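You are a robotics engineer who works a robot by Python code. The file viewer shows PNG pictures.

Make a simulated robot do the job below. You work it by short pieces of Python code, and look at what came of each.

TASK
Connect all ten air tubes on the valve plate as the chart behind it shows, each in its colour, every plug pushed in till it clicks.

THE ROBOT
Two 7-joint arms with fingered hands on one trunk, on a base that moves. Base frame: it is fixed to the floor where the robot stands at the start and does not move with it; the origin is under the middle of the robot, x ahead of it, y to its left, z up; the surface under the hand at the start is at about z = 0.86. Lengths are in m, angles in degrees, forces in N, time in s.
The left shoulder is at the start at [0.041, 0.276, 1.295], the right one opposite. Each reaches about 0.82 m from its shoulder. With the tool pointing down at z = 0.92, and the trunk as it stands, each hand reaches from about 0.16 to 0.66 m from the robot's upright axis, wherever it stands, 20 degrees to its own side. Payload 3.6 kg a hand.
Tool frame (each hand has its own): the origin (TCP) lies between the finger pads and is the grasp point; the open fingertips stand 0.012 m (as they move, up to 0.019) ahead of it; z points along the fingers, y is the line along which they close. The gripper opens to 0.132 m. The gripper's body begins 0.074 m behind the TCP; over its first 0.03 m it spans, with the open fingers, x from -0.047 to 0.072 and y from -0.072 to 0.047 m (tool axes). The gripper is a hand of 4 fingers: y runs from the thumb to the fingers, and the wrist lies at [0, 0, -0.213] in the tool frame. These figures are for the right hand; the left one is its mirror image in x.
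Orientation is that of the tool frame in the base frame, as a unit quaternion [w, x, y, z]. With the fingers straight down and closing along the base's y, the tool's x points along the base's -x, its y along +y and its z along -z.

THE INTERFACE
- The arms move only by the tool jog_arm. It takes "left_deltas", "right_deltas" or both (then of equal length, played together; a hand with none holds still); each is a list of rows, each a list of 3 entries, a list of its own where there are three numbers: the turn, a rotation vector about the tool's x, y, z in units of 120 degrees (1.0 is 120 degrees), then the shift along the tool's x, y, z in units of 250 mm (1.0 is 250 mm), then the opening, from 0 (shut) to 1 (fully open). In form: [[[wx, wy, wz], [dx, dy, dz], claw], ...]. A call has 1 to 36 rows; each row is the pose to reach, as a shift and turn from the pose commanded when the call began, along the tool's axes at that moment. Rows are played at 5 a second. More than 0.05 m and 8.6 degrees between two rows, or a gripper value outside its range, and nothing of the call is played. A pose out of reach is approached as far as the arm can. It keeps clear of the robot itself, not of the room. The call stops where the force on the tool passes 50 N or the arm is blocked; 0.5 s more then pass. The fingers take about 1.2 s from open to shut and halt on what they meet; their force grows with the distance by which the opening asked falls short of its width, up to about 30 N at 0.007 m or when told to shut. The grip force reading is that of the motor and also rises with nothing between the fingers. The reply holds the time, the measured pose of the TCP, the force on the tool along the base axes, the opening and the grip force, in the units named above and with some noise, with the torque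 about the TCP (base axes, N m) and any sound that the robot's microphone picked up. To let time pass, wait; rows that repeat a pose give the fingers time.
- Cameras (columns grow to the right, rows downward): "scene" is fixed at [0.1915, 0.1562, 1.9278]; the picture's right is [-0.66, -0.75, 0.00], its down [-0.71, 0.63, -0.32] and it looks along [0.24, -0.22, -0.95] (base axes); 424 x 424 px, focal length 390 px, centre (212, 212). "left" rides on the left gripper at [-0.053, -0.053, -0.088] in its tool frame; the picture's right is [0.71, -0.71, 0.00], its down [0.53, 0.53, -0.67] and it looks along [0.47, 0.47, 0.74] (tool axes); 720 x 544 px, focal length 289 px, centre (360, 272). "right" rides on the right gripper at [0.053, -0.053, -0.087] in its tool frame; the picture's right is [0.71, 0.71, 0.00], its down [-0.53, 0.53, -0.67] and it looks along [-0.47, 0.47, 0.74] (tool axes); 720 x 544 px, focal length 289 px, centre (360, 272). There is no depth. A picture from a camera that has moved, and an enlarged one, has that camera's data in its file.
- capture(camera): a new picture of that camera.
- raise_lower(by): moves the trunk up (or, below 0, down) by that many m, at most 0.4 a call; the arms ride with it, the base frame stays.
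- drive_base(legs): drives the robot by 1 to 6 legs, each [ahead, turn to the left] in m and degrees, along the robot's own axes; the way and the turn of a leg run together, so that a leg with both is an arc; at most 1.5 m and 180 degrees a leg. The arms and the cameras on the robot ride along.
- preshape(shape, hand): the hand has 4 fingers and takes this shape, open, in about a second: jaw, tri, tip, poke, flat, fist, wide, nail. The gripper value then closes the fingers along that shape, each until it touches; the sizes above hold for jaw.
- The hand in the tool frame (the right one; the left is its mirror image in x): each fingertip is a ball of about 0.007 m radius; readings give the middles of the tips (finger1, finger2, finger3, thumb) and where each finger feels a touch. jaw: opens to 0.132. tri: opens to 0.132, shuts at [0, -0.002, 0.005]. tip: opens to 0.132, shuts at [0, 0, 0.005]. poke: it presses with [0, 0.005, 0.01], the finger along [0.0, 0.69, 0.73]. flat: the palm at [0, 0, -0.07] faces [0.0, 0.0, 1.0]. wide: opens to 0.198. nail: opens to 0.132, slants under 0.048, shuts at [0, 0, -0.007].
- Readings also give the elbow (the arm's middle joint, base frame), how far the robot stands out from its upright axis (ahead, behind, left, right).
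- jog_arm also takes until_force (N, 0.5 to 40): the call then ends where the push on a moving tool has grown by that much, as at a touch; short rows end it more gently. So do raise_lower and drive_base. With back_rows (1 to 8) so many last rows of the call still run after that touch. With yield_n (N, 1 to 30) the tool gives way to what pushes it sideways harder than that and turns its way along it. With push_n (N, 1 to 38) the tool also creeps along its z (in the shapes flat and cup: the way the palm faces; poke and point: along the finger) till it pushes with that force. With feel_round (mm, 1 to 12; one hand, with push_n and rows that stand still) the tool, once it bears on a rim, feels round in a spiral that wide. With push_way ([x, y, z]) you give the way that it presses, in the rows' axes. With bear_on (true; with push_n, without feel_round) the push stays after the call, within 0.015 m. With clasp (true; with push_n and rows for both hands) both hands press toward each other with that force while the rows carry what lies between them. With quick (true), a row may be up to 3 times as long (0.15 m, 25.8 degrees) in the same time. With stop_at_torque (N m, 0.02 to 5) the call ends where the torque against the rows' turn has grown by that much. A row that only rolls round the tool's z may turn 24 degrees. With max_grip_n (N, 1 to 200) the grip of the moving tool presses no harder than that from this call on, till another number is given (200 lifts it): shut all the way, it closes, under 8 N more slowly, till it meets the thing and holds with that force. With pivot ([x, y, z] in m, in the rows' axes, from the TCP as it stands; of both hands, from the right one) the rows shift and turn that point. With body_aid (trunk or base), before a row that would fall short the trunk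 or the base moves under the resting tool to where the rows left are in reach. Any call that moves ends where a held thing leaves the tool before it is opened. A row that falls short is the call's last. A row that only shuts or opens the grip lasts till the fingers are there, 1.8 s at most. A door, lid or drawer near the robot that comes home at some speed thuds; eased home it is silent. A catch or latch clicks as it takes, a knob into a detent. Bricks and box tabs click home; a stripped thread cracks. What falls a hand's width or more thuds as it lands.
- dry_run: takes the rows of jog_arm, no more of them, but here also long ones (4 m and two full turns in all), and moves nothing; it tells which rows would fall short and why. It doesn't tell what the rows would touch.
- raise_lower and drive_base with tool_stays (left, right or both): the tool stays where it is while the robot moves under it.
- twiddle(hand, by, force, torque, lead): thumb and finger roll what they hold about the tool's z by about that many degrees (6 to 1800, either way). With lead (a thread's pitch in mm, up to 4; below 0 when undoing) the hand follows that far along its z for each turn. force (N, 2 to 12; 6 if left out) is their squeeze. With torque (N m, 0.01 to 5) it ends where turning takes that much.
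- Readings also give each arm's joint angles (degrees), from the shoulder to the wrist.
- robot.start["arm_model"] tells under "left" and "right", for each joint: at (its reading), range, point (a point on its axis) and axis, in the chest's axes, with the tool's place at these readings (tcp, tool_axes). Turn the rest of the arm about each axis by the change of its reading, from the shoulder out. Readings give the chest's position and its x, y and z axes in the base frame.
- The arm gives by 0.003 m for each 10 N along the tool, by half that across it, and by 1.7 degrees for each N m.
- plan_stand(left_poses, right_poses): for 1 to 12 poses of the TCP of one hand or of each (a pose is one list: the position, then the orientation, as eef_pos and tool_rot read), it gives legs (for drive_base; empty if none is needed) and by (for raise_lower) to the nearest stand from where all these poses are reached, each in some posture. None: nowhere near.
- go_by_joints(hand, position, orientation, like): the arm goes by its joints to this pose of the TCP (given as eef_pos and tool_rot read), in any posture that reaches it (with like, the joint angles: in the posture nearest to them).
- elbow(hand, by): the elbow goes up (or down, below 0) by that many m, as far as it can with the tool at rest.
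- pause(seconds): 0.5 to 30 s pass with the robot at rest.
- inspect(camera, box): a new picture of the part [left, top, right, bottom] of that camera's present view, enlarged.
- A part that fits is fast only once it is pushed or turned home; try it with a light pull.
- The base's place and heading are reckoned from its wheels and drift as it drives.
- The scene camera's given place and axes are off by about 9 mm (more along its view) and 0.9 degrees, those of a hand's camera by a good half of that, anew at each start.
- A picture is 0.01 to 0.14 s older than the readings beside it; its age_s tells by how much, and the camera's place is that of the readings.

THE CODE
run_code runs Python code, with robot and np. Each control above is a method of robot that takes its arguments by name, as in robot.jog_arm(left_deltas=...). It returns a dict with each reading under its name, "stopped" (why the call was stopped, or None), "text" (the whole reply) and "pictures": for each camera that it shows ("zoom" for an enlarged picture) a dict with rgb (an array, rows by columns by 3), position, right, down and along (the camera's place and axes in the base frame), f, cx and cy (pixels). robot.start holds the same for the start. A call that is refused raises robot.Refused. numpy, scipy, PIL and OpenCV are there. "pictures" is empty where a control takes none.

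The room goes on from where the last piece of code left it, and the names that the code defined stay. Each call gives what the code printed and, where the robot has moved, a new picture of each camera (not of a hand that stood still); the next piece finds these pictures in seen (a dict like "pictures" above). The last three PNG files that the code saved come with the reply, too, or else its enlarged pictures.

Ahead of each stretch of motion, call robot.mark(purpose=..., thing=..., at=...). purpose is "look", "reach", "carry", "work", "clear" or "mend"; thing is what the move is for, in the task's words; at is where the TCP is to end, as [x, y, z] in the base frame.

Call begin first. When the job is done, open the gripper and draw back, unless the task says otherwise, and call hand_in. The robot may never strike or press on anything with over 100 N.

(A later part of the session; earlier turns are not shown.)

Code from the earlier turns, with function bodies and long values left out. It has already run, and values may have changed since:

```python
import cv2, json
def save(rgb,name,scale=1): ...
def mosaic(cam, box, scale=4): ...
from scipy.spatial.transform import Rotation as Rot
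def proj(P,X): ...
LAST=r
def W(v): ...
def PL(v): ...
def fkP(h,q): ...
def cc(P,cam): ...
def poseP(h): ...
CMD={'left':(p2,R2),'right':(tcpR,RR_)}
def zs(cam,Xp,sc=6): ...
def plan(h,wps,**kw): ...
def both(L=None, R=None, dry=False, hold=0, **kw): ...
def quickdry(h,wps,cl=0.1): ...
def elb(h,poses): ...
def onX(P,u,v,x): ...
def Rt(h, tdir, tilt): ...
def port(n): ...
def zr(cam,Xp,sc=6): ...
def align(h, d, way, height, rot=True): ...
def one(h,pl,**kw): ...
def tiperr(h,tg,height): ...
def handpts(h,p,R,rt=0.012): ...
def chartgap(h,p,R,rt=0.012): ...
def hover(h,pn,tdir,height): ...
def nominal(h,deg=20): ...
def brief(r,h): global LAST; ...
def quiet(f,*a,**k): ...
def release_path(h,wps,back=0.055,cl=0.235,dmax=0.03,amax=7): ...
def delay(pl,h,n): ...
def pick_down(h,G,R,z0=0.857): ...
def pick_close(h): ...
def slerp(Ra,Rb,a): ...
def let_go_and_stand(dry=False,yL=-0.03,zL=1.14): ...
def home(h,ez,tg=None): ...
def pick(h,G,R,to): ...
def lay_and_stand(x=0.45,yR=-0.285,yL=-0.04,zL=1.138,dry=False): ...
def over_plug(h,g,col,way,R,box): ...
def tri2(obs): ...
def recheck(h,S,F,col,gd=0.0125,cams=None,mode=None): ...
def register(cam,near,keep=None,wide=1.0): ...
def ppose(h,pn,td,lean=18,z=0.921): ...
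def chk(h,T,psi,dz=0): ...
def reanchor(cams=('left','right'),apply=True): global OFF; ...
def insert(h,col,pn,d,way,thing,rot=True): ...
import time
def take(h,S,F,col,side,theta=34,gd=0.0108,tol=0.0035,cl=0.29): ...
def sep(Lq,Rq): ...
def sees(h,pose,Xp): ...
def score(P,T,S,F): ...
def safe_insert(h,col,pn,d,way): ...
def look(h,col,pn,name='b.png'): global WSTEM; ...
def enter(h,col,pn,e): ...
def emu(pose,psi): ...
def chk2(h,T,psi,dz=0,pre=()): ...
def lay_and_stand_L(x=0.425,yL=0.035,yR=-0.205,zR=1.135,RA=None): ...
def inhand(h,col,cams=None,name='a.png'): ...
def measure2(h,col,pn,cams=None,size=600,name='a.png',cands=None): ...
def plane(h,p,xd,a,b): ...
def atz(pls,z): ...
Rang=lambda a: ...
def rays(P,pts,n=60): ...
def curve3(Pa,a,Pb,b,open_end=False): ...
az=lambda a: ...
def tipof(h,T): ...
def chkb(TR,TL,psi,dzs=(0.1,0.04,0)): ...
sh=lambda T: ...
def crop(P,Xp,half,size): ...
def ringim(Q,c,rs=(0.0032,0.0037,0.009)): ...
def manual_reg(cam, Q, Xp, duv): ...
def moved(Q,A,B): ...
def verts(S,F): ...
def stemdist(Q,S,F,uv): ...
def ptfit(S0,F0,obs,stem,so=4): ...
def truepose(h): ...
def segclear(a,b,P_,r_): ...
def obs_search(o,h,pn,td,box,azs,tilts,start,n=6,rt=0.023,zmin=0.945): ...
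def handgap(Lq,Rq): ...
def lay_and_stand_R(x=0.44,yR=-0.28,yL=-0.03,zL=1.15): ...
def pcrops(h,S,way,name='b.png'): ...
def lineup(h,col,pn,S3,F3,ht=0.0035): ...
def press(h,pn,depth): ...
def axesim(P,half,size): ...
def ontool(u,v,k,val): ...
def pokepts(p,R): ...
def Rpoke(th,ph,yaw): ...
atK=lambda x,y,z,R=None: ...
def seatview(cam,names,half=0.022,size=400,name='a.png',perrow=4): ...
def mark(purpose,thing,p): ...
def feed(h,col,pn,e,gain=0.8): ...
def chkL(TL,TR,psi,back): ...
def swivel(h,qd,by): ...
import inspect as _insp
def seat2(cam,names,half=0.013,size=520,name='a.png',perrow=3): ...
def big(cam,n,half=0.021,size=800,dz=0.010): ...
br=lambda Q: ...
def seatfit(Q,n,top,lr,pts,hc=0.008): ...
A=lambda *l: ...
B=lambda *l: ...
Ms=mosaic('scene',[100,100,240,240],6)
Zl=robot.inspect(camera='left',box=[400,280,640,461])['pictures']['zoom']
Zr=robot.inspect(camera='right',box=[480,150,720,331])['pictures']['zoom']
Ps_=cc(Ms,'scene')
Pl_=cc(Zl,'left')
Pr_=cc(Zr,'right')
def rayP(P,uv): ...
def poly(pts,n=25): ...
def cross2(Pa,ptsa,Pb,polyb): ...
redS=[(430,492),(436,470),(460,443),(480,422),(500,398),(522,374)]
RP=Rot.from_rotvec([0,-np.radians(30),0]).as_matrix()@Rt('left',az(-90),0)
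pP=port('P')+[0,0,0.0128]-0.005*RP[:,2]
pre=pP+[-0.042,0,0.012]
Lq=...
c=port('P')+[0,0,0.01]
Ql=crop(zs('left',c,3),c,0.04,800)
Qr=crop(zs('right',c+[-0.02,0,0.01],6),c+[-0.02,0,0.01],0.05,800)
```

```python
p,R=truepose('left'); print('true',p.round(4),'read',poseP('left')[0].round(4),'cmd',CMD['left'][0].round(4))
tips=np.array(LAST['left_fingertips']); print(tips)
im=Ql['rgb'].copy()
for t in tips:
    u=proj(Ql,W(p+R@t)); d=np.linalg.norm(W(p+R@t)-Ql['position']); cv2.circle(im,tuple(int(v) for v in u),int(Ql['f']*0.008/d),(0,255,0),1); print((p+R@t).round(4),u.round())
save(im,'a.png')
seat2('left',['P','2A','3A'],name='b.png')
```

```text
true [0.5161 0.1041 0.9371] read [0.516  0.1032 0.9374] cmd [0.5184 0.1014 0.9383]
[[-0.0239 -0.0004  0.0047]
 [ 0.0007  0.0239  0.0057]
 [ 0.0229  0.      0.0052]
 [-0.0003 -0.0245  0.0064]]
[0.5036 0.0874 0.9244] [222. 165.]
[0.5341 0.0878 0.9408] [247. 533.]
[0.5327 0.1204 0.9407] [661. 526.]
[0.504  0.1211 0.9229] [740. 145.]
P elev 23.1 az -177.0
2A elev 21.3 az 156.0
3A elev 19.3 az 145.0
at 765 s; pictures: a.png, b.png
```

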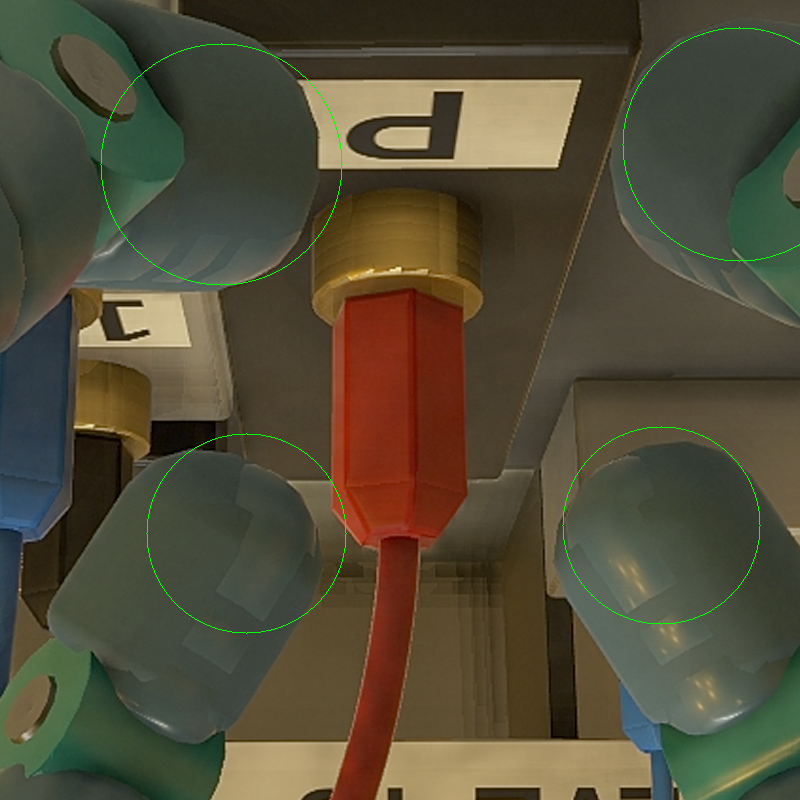

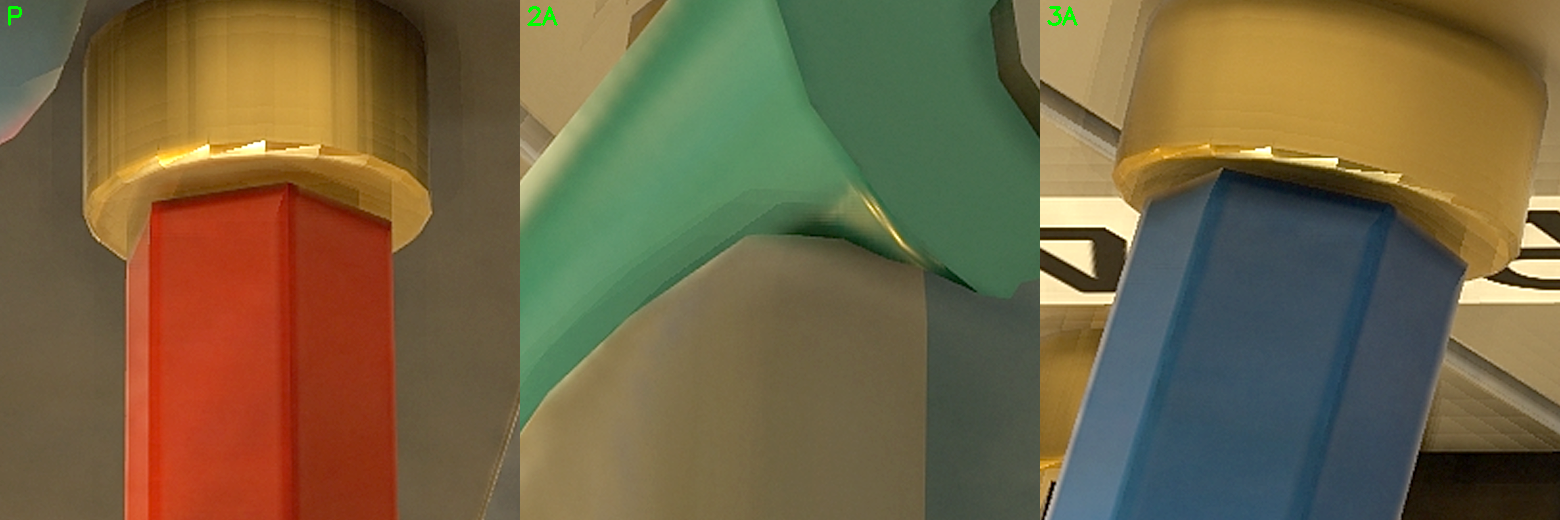

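```python
tgt=pP+[0.0012,-0.0013,0.0005]
pl_=plan('left',[(tgt+[-0.016,0,0.0095],RP,0.265),(tgt+[-0.003,0,0.005],RP,0.265),(tgt,RP,0.255)],dmax=0.008,amax=3)
r=one('left',pl_,until_force=7); time.sleep(0.3)
p,R=truepose('left'); print('true',p.round(4),'want',pP.round(4))
c=port('P')+[0,0,0.012]; Ql=crop(zs('left',c,2.5),c,0.035,800); Qr=crop(zs('right',c,6),c,0.04,800)
save(np.hstack([ringim(Ql,port('P'),(0.0087,)),ringim(Qr,port('P'),(0.0087,))]),'a.png')
```

```text
t 767.7 
  left [0.561 0.102 0.927] F [ 0.4  0.7 -0.8] w 0.0339 grip 0.1 q [95, 53, -116, 130, 43, -65, 76] elb [0.48 0.33 1.29]
  left err mm [-1.1  0.7 -1.8] deg [-0.01  0.2   0.23]
true [0.5605 0.1017 0.9247] want [0.5604 0.1014 0.9263]
at 768 s; pictures: scene, left, a.png
```

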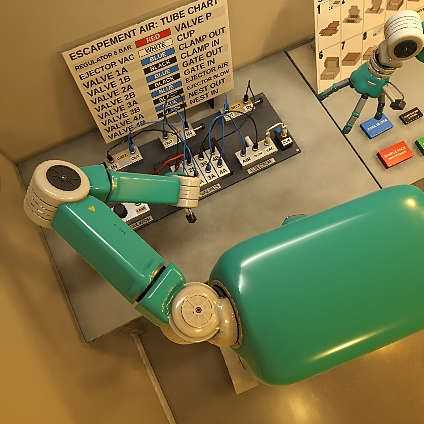

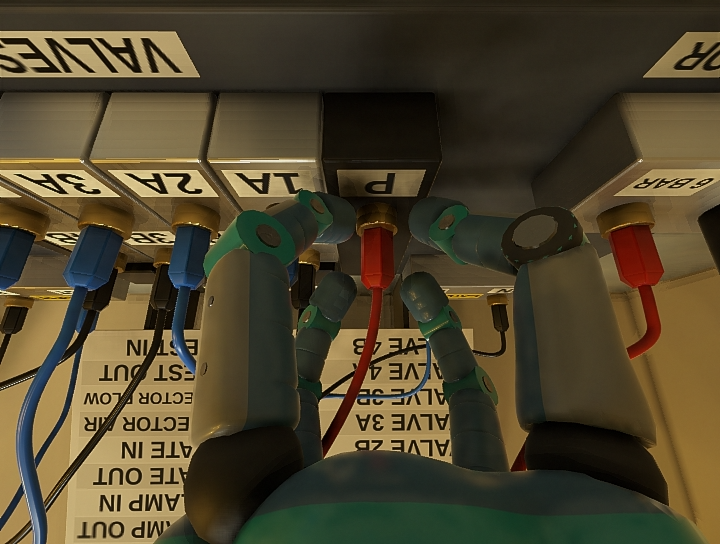

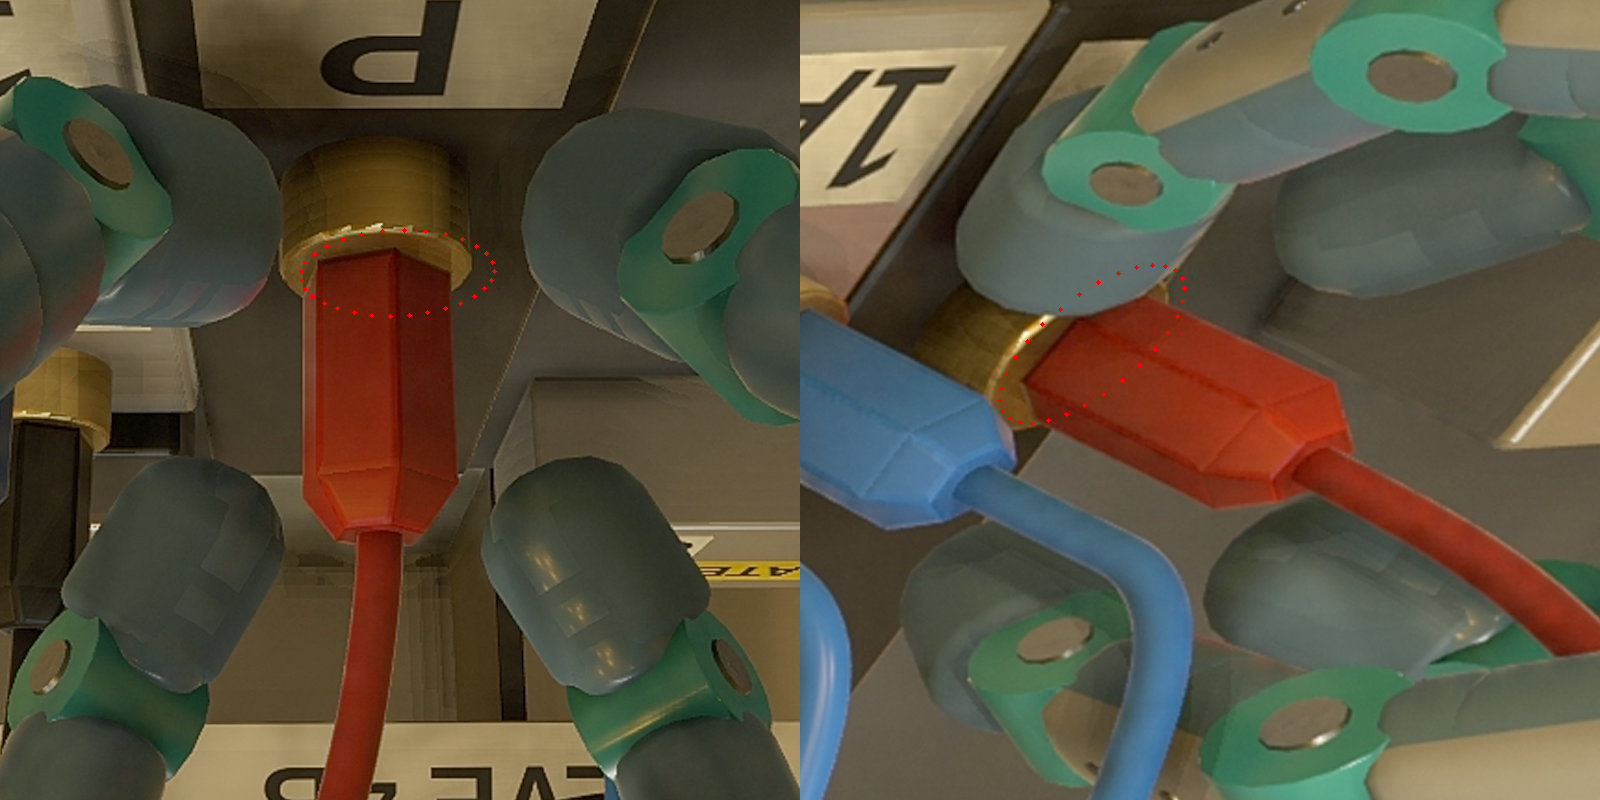

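```python
pc,Rc=CMD['left']; pc=pc+[0,-0.0005,0.0015]
mark('work','red plug at VALVE P',pP); r=one('left',([(pc,Rc)]*4,[0.17,0.12,0.0,0.0])); time.sleep(0.2)
print(np.array(LAST['left_fingertips']),[l for l in r['text'].split('\n') if 'touch' in l])
c=port('P')+[0,0,0.012]; Ql=crop(zs('left',c,2.5),c,0.035,800); Qr=crop(zs('right',c,6),c,0.04,800)
save(np.hstack([Ql['rgb'],Qr['rgb']]),'a.png')
```

```text
t 769.4 
  left [0.56  0.102 0.928] F [-1.5 -0.6  0.1] w 0.011 grip 9.4 q [97, 53, -116, 131, 44, -64, 76] elb [0.48 0.32 1.3 ]
  left err mm [-2.4  0.8 -1.5] deg [0.06 0.3  0.14]
[[-0.0104  0.0002  0.0043]
 [ 0.0002  0.0102  0.0054]
 [ 0.0124  0.0002  0.004 ]
 [-0.0004 -0.01    0.0042]] ['left_touch: [[-0.0071, -0.0002, 0.0065], [-0.0006, 0.0084, 0.0046], [0.0075, 0.0006, 0.0031], [-0.0004, -0.0061, 0.0055]]']
at 769 s; pictures: scene, left, a.png
```

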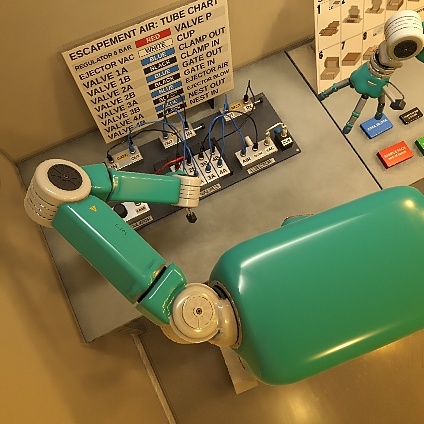

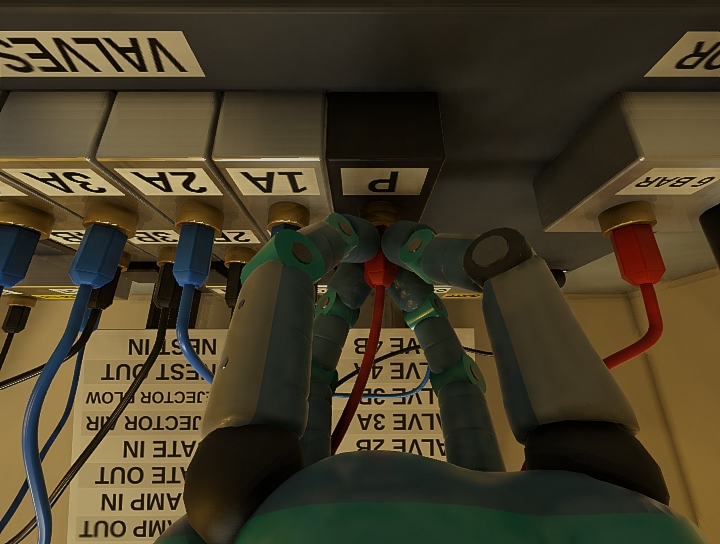

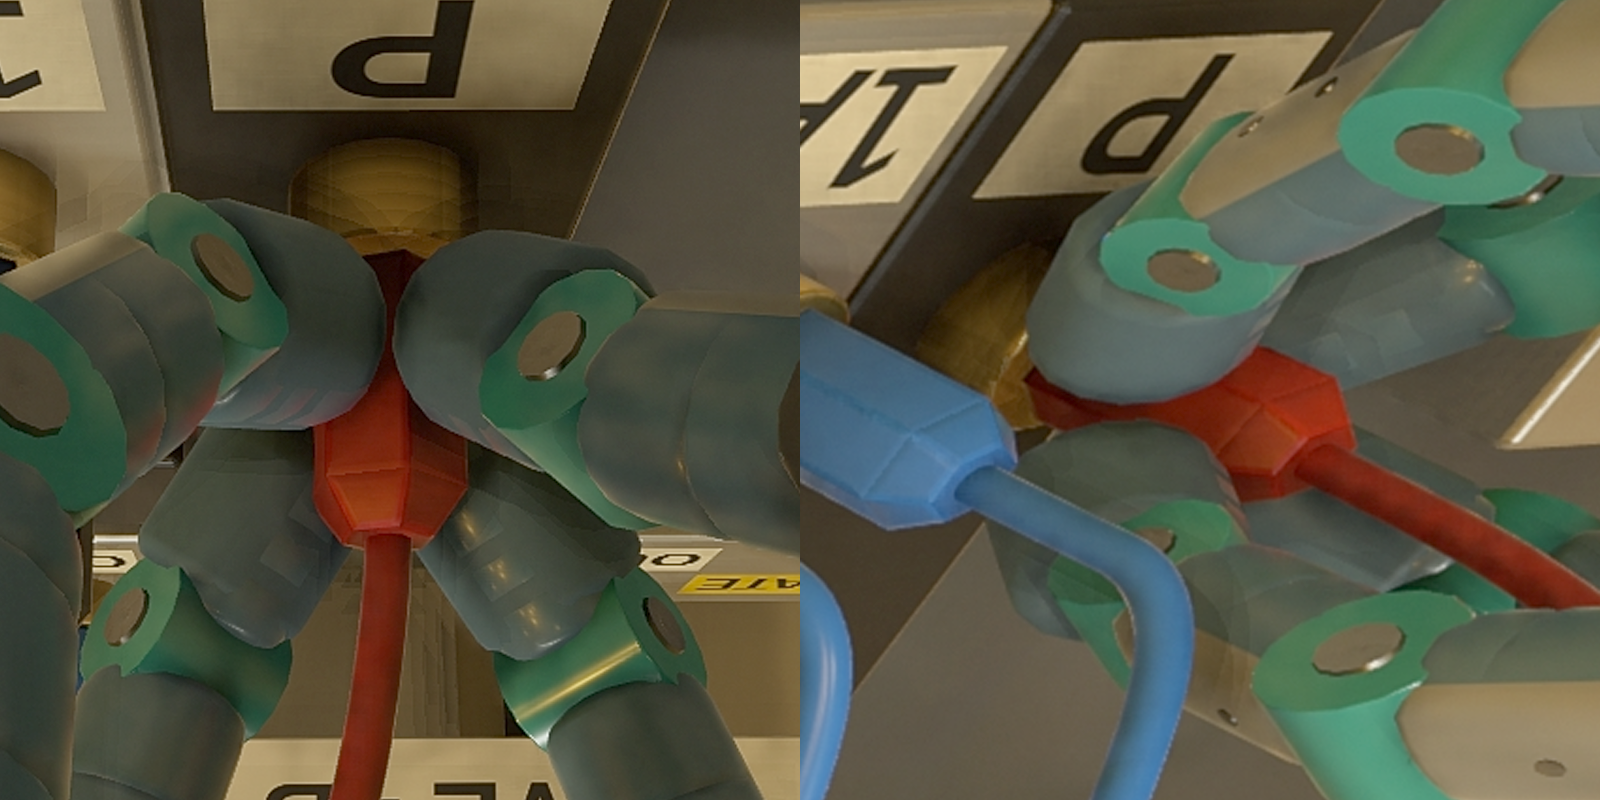

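```python
import re
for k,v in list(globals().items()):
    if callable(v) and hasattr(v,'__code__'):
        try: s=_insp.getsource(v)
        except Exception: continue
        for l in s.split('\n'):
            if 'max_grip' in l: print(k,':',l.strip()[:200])
print(r['text'][:1500])
```

```text
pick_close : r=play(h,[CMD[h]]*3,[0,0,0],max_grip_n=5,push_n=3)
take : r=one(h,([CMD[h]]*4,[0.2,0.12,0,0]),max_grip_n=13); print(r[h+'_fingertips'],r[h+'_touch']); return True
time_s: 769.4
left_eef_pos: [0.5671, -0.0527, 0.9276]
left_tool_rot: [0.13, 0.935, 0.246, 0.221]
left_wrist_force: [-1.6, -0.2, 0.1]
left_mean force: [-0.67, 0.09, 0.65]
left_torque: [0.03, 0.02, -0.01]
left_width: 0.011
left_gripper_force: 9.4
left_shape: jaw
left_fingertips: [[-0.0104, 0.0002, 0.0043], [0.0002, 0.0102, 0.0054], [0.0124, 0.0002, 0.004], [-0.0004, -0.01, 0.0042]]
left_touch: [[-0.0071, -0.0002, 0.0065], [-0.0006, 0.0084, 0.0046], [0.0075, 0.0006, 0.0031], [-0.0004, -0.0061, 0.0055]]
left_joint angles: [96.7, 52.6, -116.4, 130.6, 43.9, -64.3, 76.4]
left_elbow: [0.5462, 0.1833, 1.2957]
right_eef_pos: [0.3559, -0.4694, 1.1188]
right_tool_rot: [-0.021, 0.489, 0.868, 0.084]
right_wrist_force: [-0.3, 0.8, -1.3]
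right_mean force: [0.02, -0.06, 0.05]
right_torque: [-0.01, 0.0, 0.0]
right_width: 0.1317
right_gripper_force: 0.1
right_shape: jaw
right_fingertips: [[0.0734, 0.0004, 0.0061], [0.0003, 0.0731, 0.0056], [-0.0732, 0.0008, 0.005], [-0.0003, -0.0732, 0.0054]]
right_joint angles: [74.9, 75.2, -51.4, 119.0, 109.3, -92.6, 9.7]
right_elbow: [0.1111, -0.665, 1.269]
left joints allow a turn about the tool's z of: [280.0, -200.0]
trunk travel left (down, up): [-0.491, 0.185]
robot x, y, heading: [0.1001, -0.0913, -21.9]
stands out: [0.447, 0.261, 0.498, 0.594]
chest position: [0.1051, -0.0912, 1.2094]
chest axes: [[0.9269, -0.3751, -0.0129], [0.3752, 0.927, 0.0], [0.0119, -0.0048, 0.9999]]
at 769 s; pictures: none, as the robot has not moved
```

```python
pc,Rc=CMD['left']; p0=poseP('left')[0]
r=one('left',([(pc,Rc)]+[(pc+[-0.0002*i,0,-0.002*i],Rc) for i in range(1,5)],[0]*5),until_force=17,max_grip_n=13); time.sleep(0.2)
print(poseP('left')[0]-p0,np.array(LAST['left_fingertips']),r['stopped'])
c=port('P')+[0,0,0.012]; Ql=crop(zs('left',c,2.5),c,0.035,800); Qr=crop(zs('right',c,6),c,0.04,800)
save(np.hstack([br(Ql),Qr['rgb']]),'a.png')
```

```text
t 770.7 
  left [0.56  0.101 0.925] F [-1.6 -0.7 11.4] w 0.0113 grip 13.2 q [96, 53, -116, 131, 42, -65, 77] elb [0.48 0.32 1.29]
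  left err mm [-2.3 -0.1  4.5] deg [-0.07 -0.57  0.07]
[-0.0007 -0.0009 -0.002 ] [[-0.0104  0.0002  0.0043]
 [ 0.0002  0.0102  0.0054]
 [ 0.0124  0.0002  0.004 ]
 [-0.0009 -0.0094  0.004 ]] None
at 771 s; pictures: scene, a.png
```

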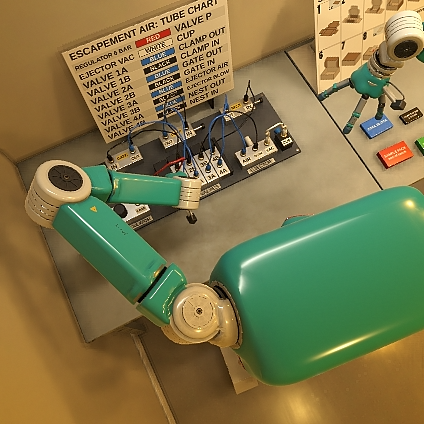

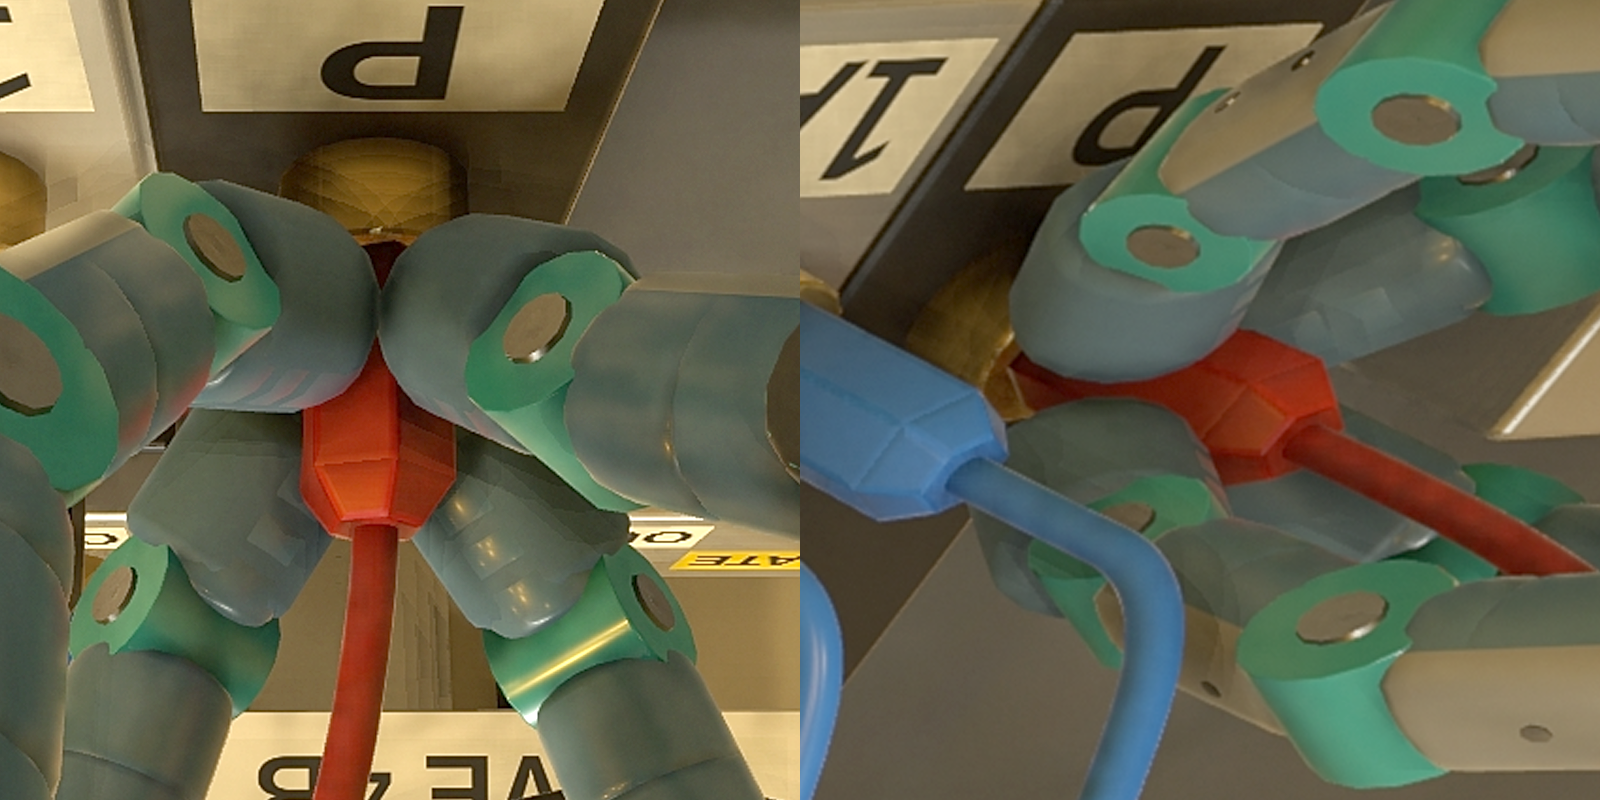

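```python
p1,R1=CMD['left']; ez=pc+[-0.0005,0,-0.003]
r=one('left',([(p1+[0,0,-0.0018],R1),(p1+[0,0,-0.0035],R1),(p1+[0,0,-0.0035],R1)],[0]*3),until_force=8)
print(r['stopped'])
mark('clear','red plug at VALVE P',ez)
r=one('left',([(p1+[0,0,0.001],R1),(ez,R1),(ez,R1),(ez+[0,0,0.001],R1)],[0,0.17,0.265,0.265])); time.sleep(0.2)
seat2('left',['P','2A','REG'],name='b.png')
```

```text
t 771.9 STOP: stopped in row 3 (left hand): the force on the tool changed by as much as was asked; the commanded pose now li
  left [0.56  0.101 0.925] F [-3.1  1.   3. ] w 0.0114 grip 13.0 q [96, 53, -116, 131, 42, -65, 77] elb [0.48 0.32 1.29]
  left err mm [-2.  -0.4  8.2] deg [-0.08 -0.66  0.07]
stopped in row 3 (left hand): the force on the tool changed by as much as was asked; the commanded pose now lies on the row's line, as far along as the tool got
t 773.3 
  left [0.564 0.102 0.925] F [-0.3  0.6  0.9] w 0.0365 grip 0.1 q [96, 53, -116, 130, 43, -64, 76] elb [0.48 0.33 1.29]
  left err mm [ 2.9  1.2 -2. ] deg [ 0.09 -0.03 -0.13]
P elev 26.1 az -175.0
2A elev 22.5 az 147.0
REG elev 18.5 az -133.0
at 773 s; pictures: scene, left, b.png
```

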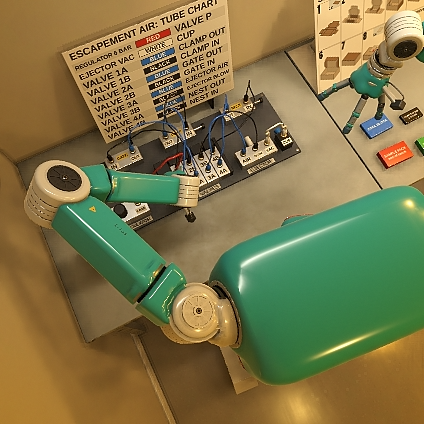

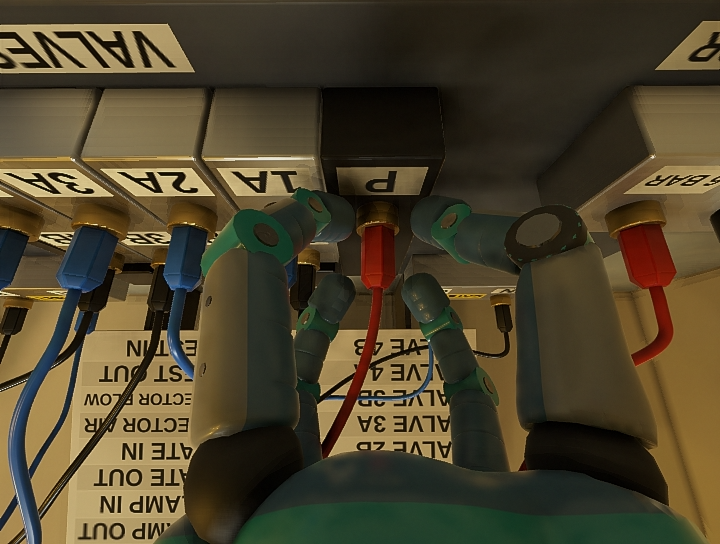

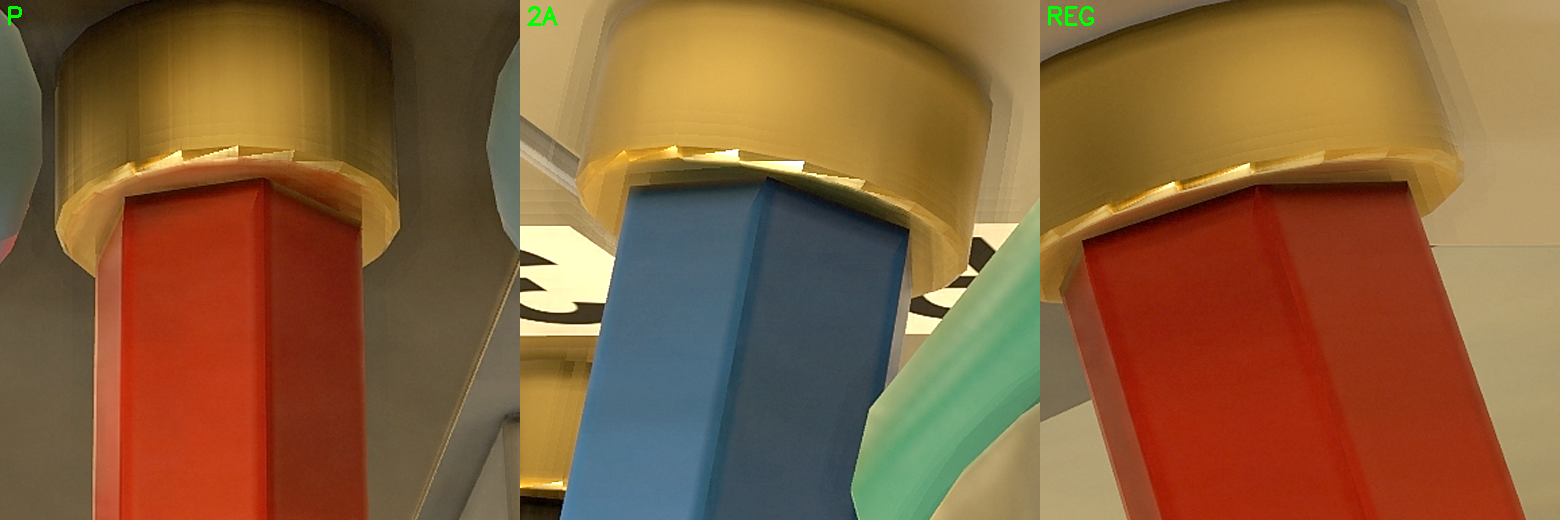

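```python
pc,Rc=CMD['left']
TL=(np.array([0.435,-0.02,1.04]),Rot.from_rotvec([0,-np.radians(8),0]).as_matrix()@Rt('left',az(-82),4))
Lq=plan('left',[(pc+[-0.005,0,0.006],RP,0.265),(pc+[-0.022,0,0.011],RP,0.265),(pc+[-0.05,-0.001,0.016],RP,0.265),(np.array([0.475,0.07,0.968]),Rot.from_rotvec([0,-np.radians(24),0]).as_matrix()@Rt('left',az(-87),1),0.4),(*TL,1.0)],dmax=0.02,amax=5)
elb('left',Lq[0]); rr=both(L=Lq,dry=True)
mx=[]
for (p_,R_),c_ in zip(Lq[0],Lq[1]):
    Po,ro=handpts('left',p_,R_,0.007+0.066*c_); mx.append((tuple(p_.round(3)),round(c_,2),(Po[:,0]+ro).max().round(3)))
for m in mx: print(m)
if 'every row' in rr['text']:
    mark('clear','air tubes on the valve plate',TL[0]); r=both(L=Lq,hold=1); time.sleep(0.3)
    seatview('left',['REG','P','1A','2A','GIN','GOUT','CIN','COUT'],name='a.png')
```

```text
left elbow min [0.48  0.252 1.296] max [0.485 0.325 1.358] q end [109.  43. -92. 132.  91. -67.  80.] q6 range -73.0 -65.0 q2min 43.0
14 rows; every row is in reach
left fingertips at the last pose, as now bent (base frame): [[0.398, -0.15, 1.033], [0.431, -0.154, 1.037], [0.437, -0.12, 1.034], [0.403, -0.117, 1.03]]
((np.float64(0.555), np.float64(0.1), np.float64(0.933)), 0.27, np.float64(0.581))
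((np.float64(0.537), np.float64(0.1), np.float64(0.938)), 0.27, np.float64(0.563))
((np.float64(0.519), np.float64(0.099), np.float64(0.941)), 0.27, np.float64(0.545))
((np.float64(0.502), np.float64(0.096), np.float64(0.946)), 0.27, np.float64(0.529))
((np.float64(0.489), np.float64(0.086), np.float64(0.955)), np.float64(0.34), np.float64(0.519))
((np.float64(0.478), np.float64(0.074), np.float64(0.964)), np.float64(0.38), np.float64(0.511))
((np.float64(0.469), np.float64(0.062), np.float64(0.975)), np.float64(0.46), np.float64(0.506))
((np.float64(0.461), np.float64(0.049), np.float64(0.985)), np.float64(0.56), np.float64(0.503))
((np.float64(0.453), np.float64(0.036), np.float64(0.996)), np.float64(0.65), np.float64(0.5))
((np.float64(0.446), np.float64(0.023), np.float64(1.007)), np.float64(0.74), np.float64(0.498))
((np.float64(0.441), np.float64(0.009), np.float64(1.018)), np.float64(0.83), np.float64(0.498))
((np.float64(0.437), np.float64(-0.005), np.float64(1.029)), np.float64(0.92), np.float64(0.499))
((np.float64(0.435), np.float64(-0.016), np.float64(1.037)), np.float64(0.92), np.float64(0.498))
((np.float64(0.435), np.float64(-0.02), np.float64(1.04)), np.float64(1.0), np.float64(0.501))
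t 776.6 
  left [ 0.439 -0.019  1.038] F [ 0.6  0.5 -0.2] w 0.1312 grip 0.0 q [109, 44, -92, 132, 92, -67, 79] elb [0.48 0.26 1.35]
  left err mm [ 1.8  1.2 -2.6] deg [-0.37  0.1  -0.09]
at 777 s; pictures: scene, left, a.png
```

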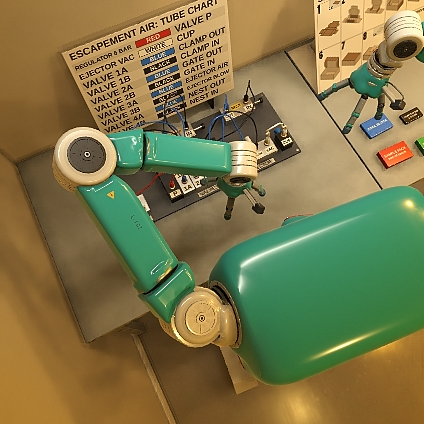

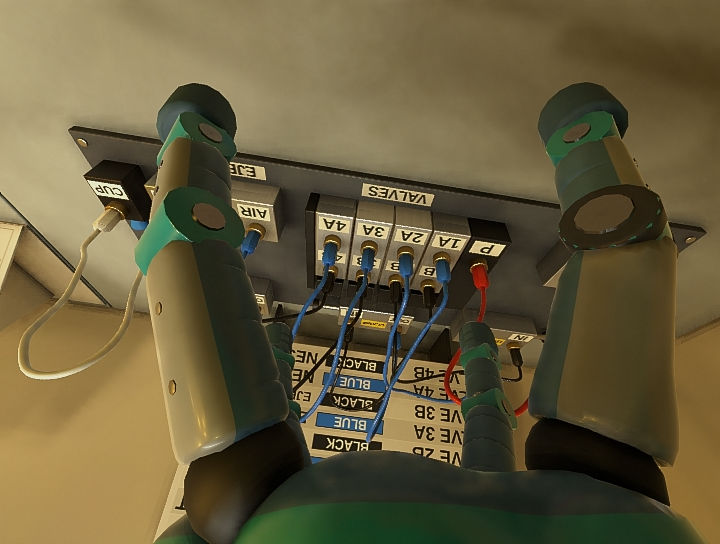

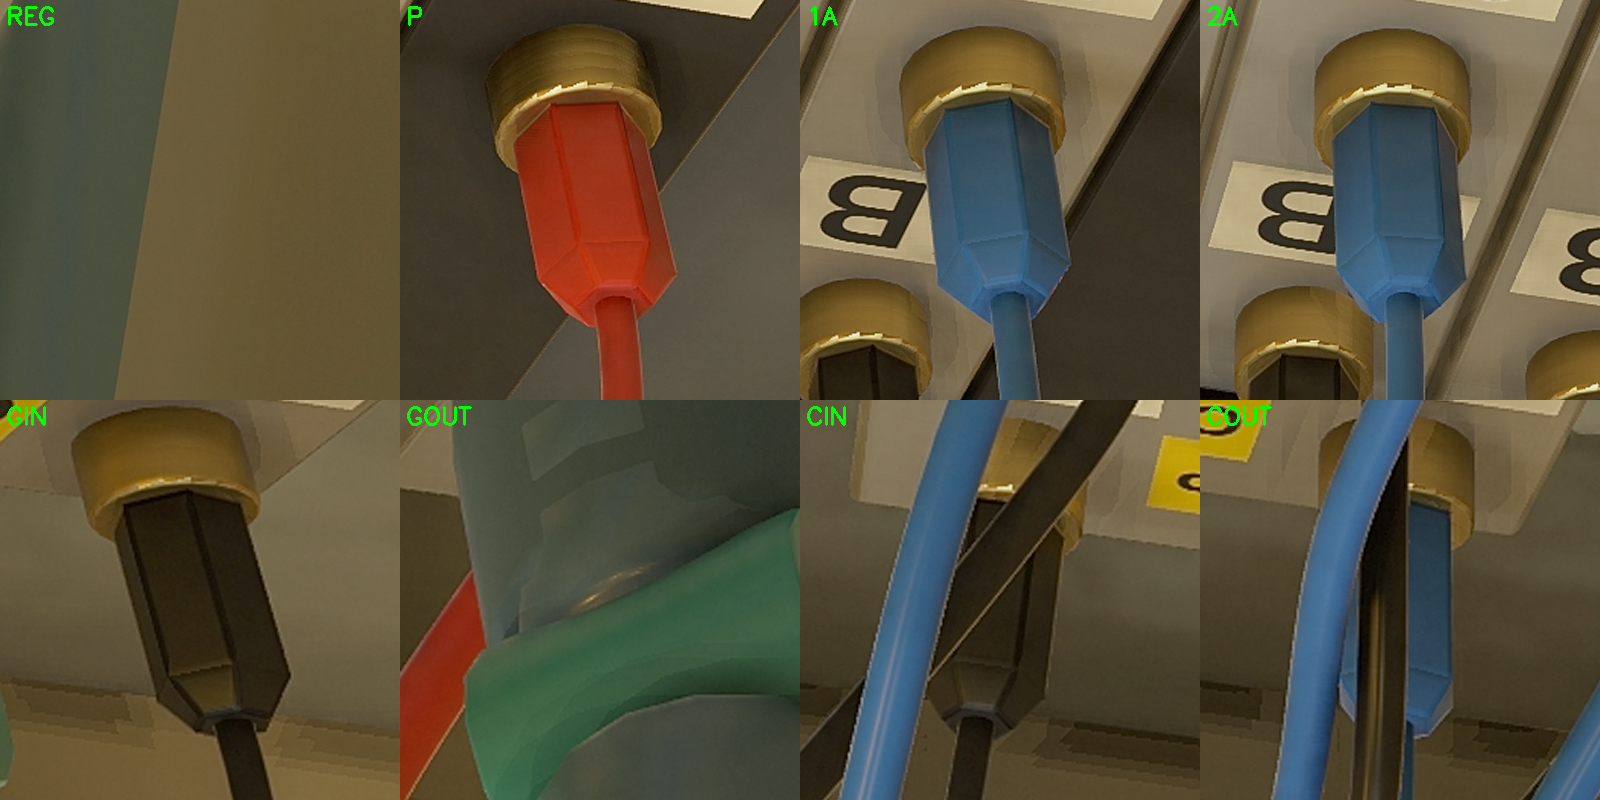

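```python
seat2('left',['CUP','1B','AIR'],name='a.png'); im1=np.array(__import__('PIL.Image',fromlist=['x']).open('a.png'))
seat2('right',['GOUT','REG','P'],name='a.png'); im2=np.array(__import__('PIL.Image',fromlist=['x']).open('a.png'))
save(np.vstack([im1,im2]),'a.png')
s0=robot.start['pictures']['scene']['rgb']; s1=robot.capture(camera='scene')['pictures']['scene']['rgb']
save(cv2.resize(np.hstack([s0,s1]),None,fx=2,fy=2,interpolation=cv2.INTER_CUBIC),'b.png')
save(mosaic('scene',[55,0,325,200],4)['rgb'],'c.png')
```

```text
CUP elev 32.8 az 132.0
1B elev 36.8 az -160.0
AIR elev 41.3 az 155.0
GOUT elev 25.7 az -122.0
REG elev 26.3 az -107.0
P elev 30.6 az -110.0
at 777 s; pictures: a.png, b.png, c.png
```

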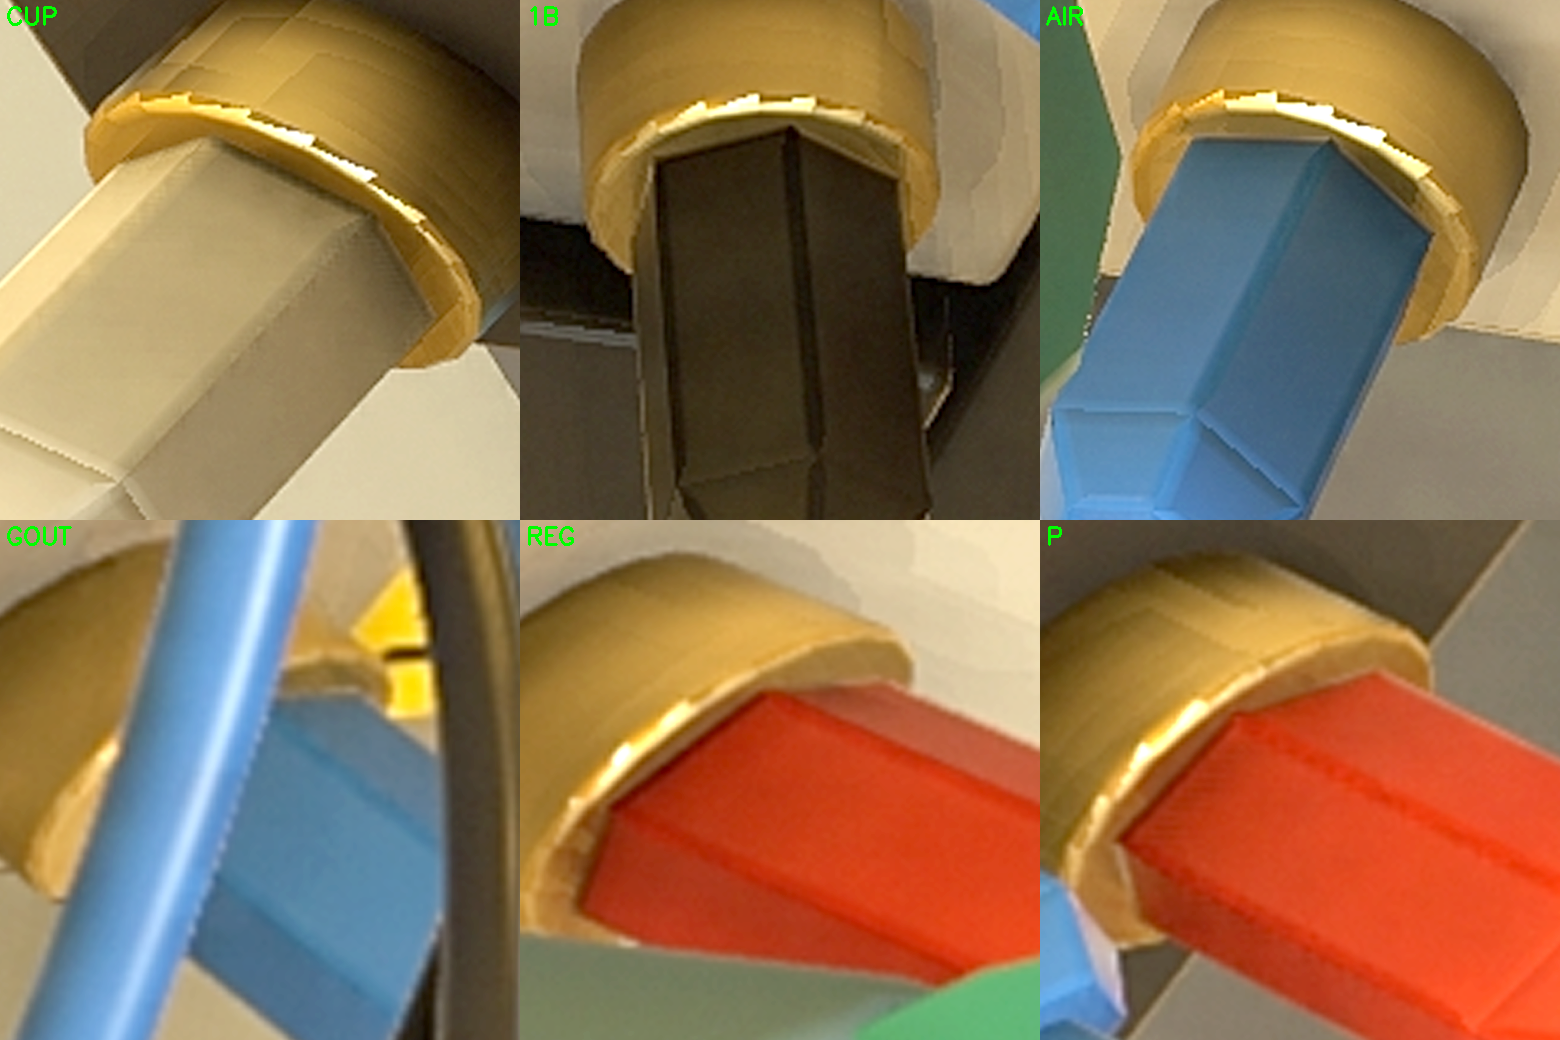

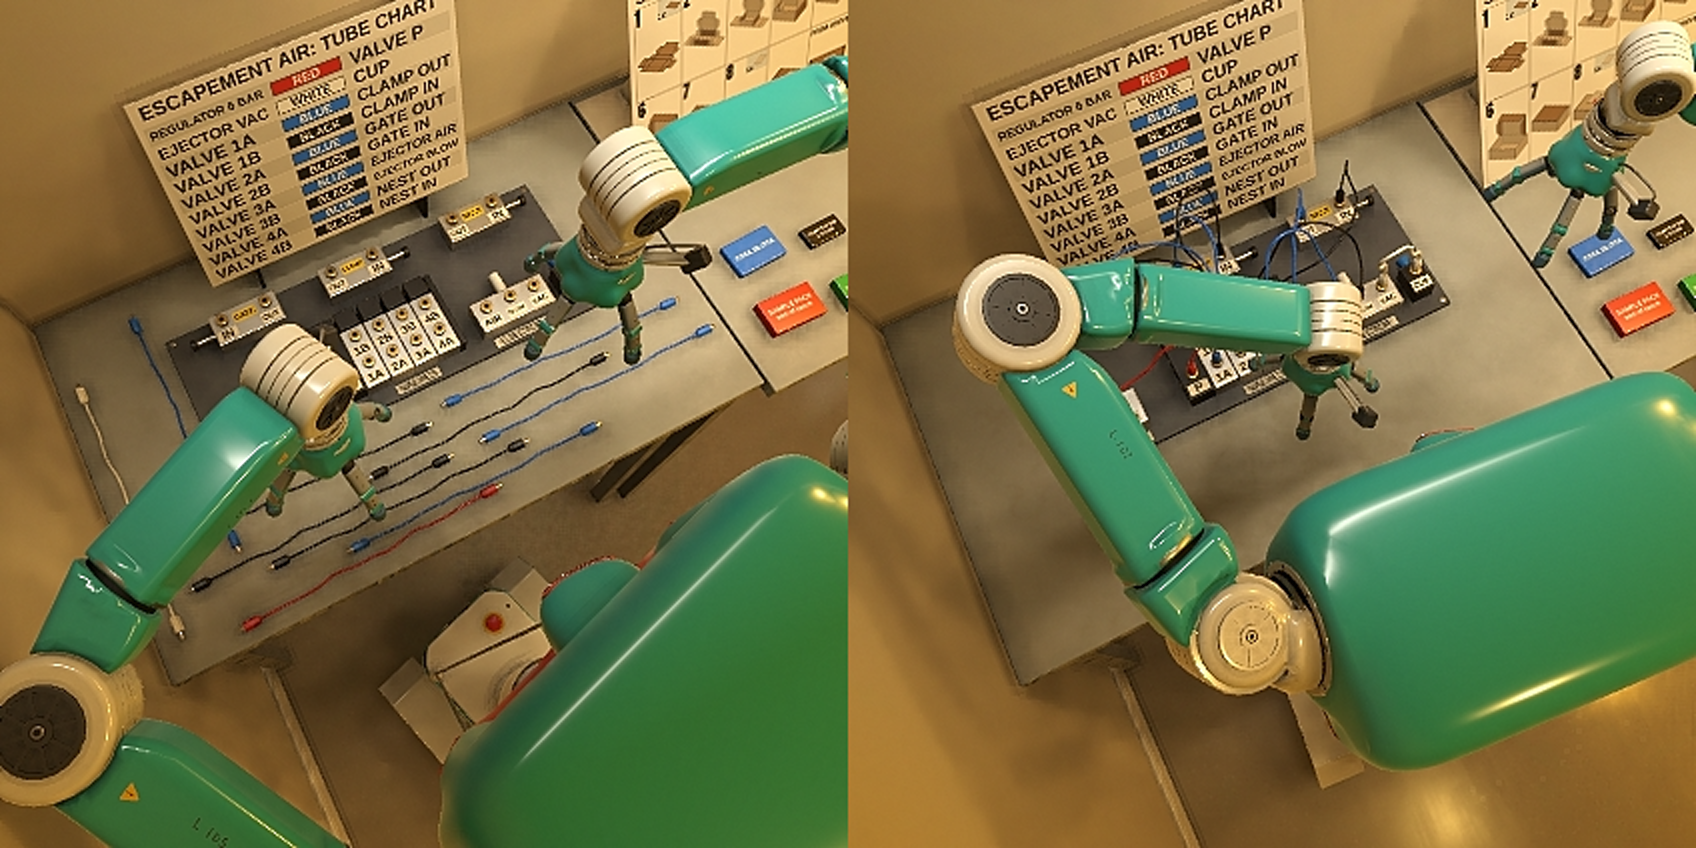

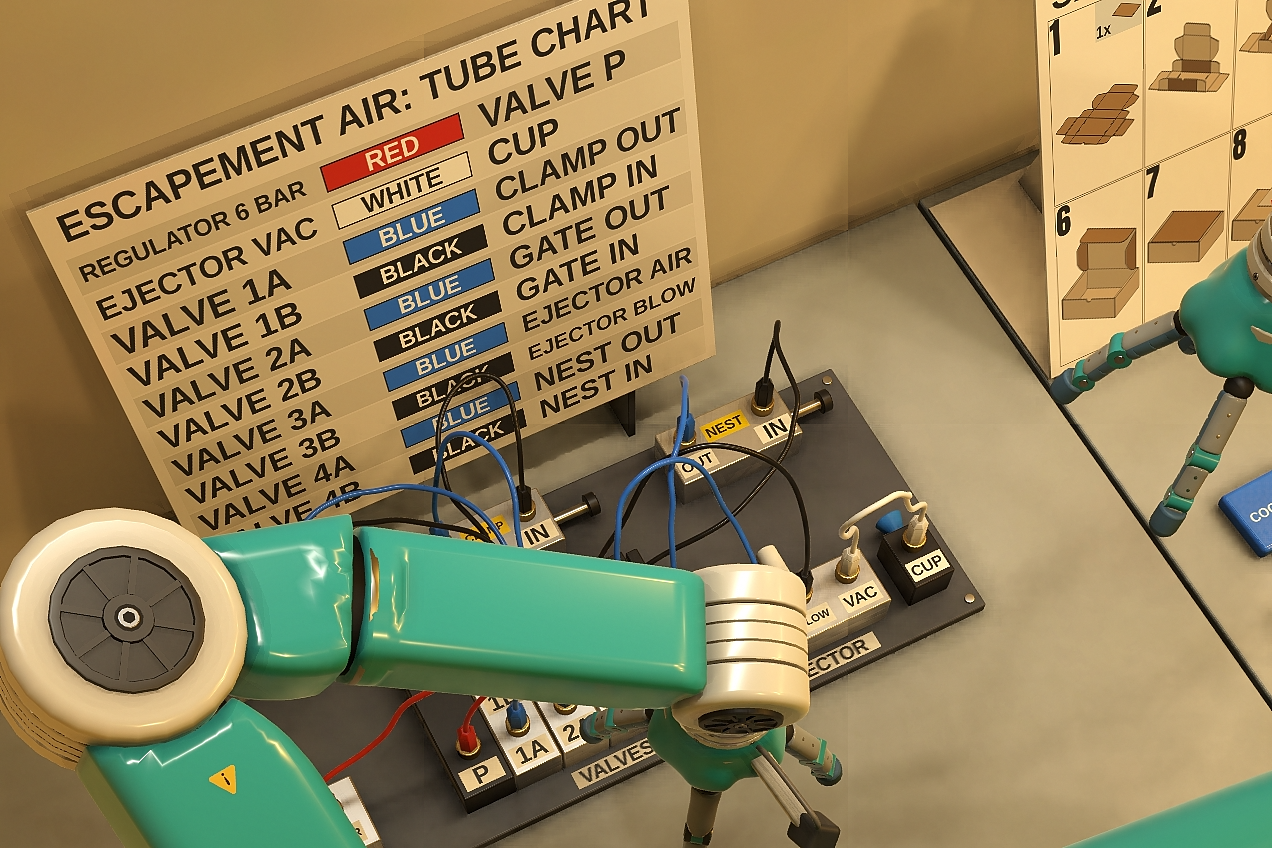

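Request:
hand_in()

```text
Handed in.
```

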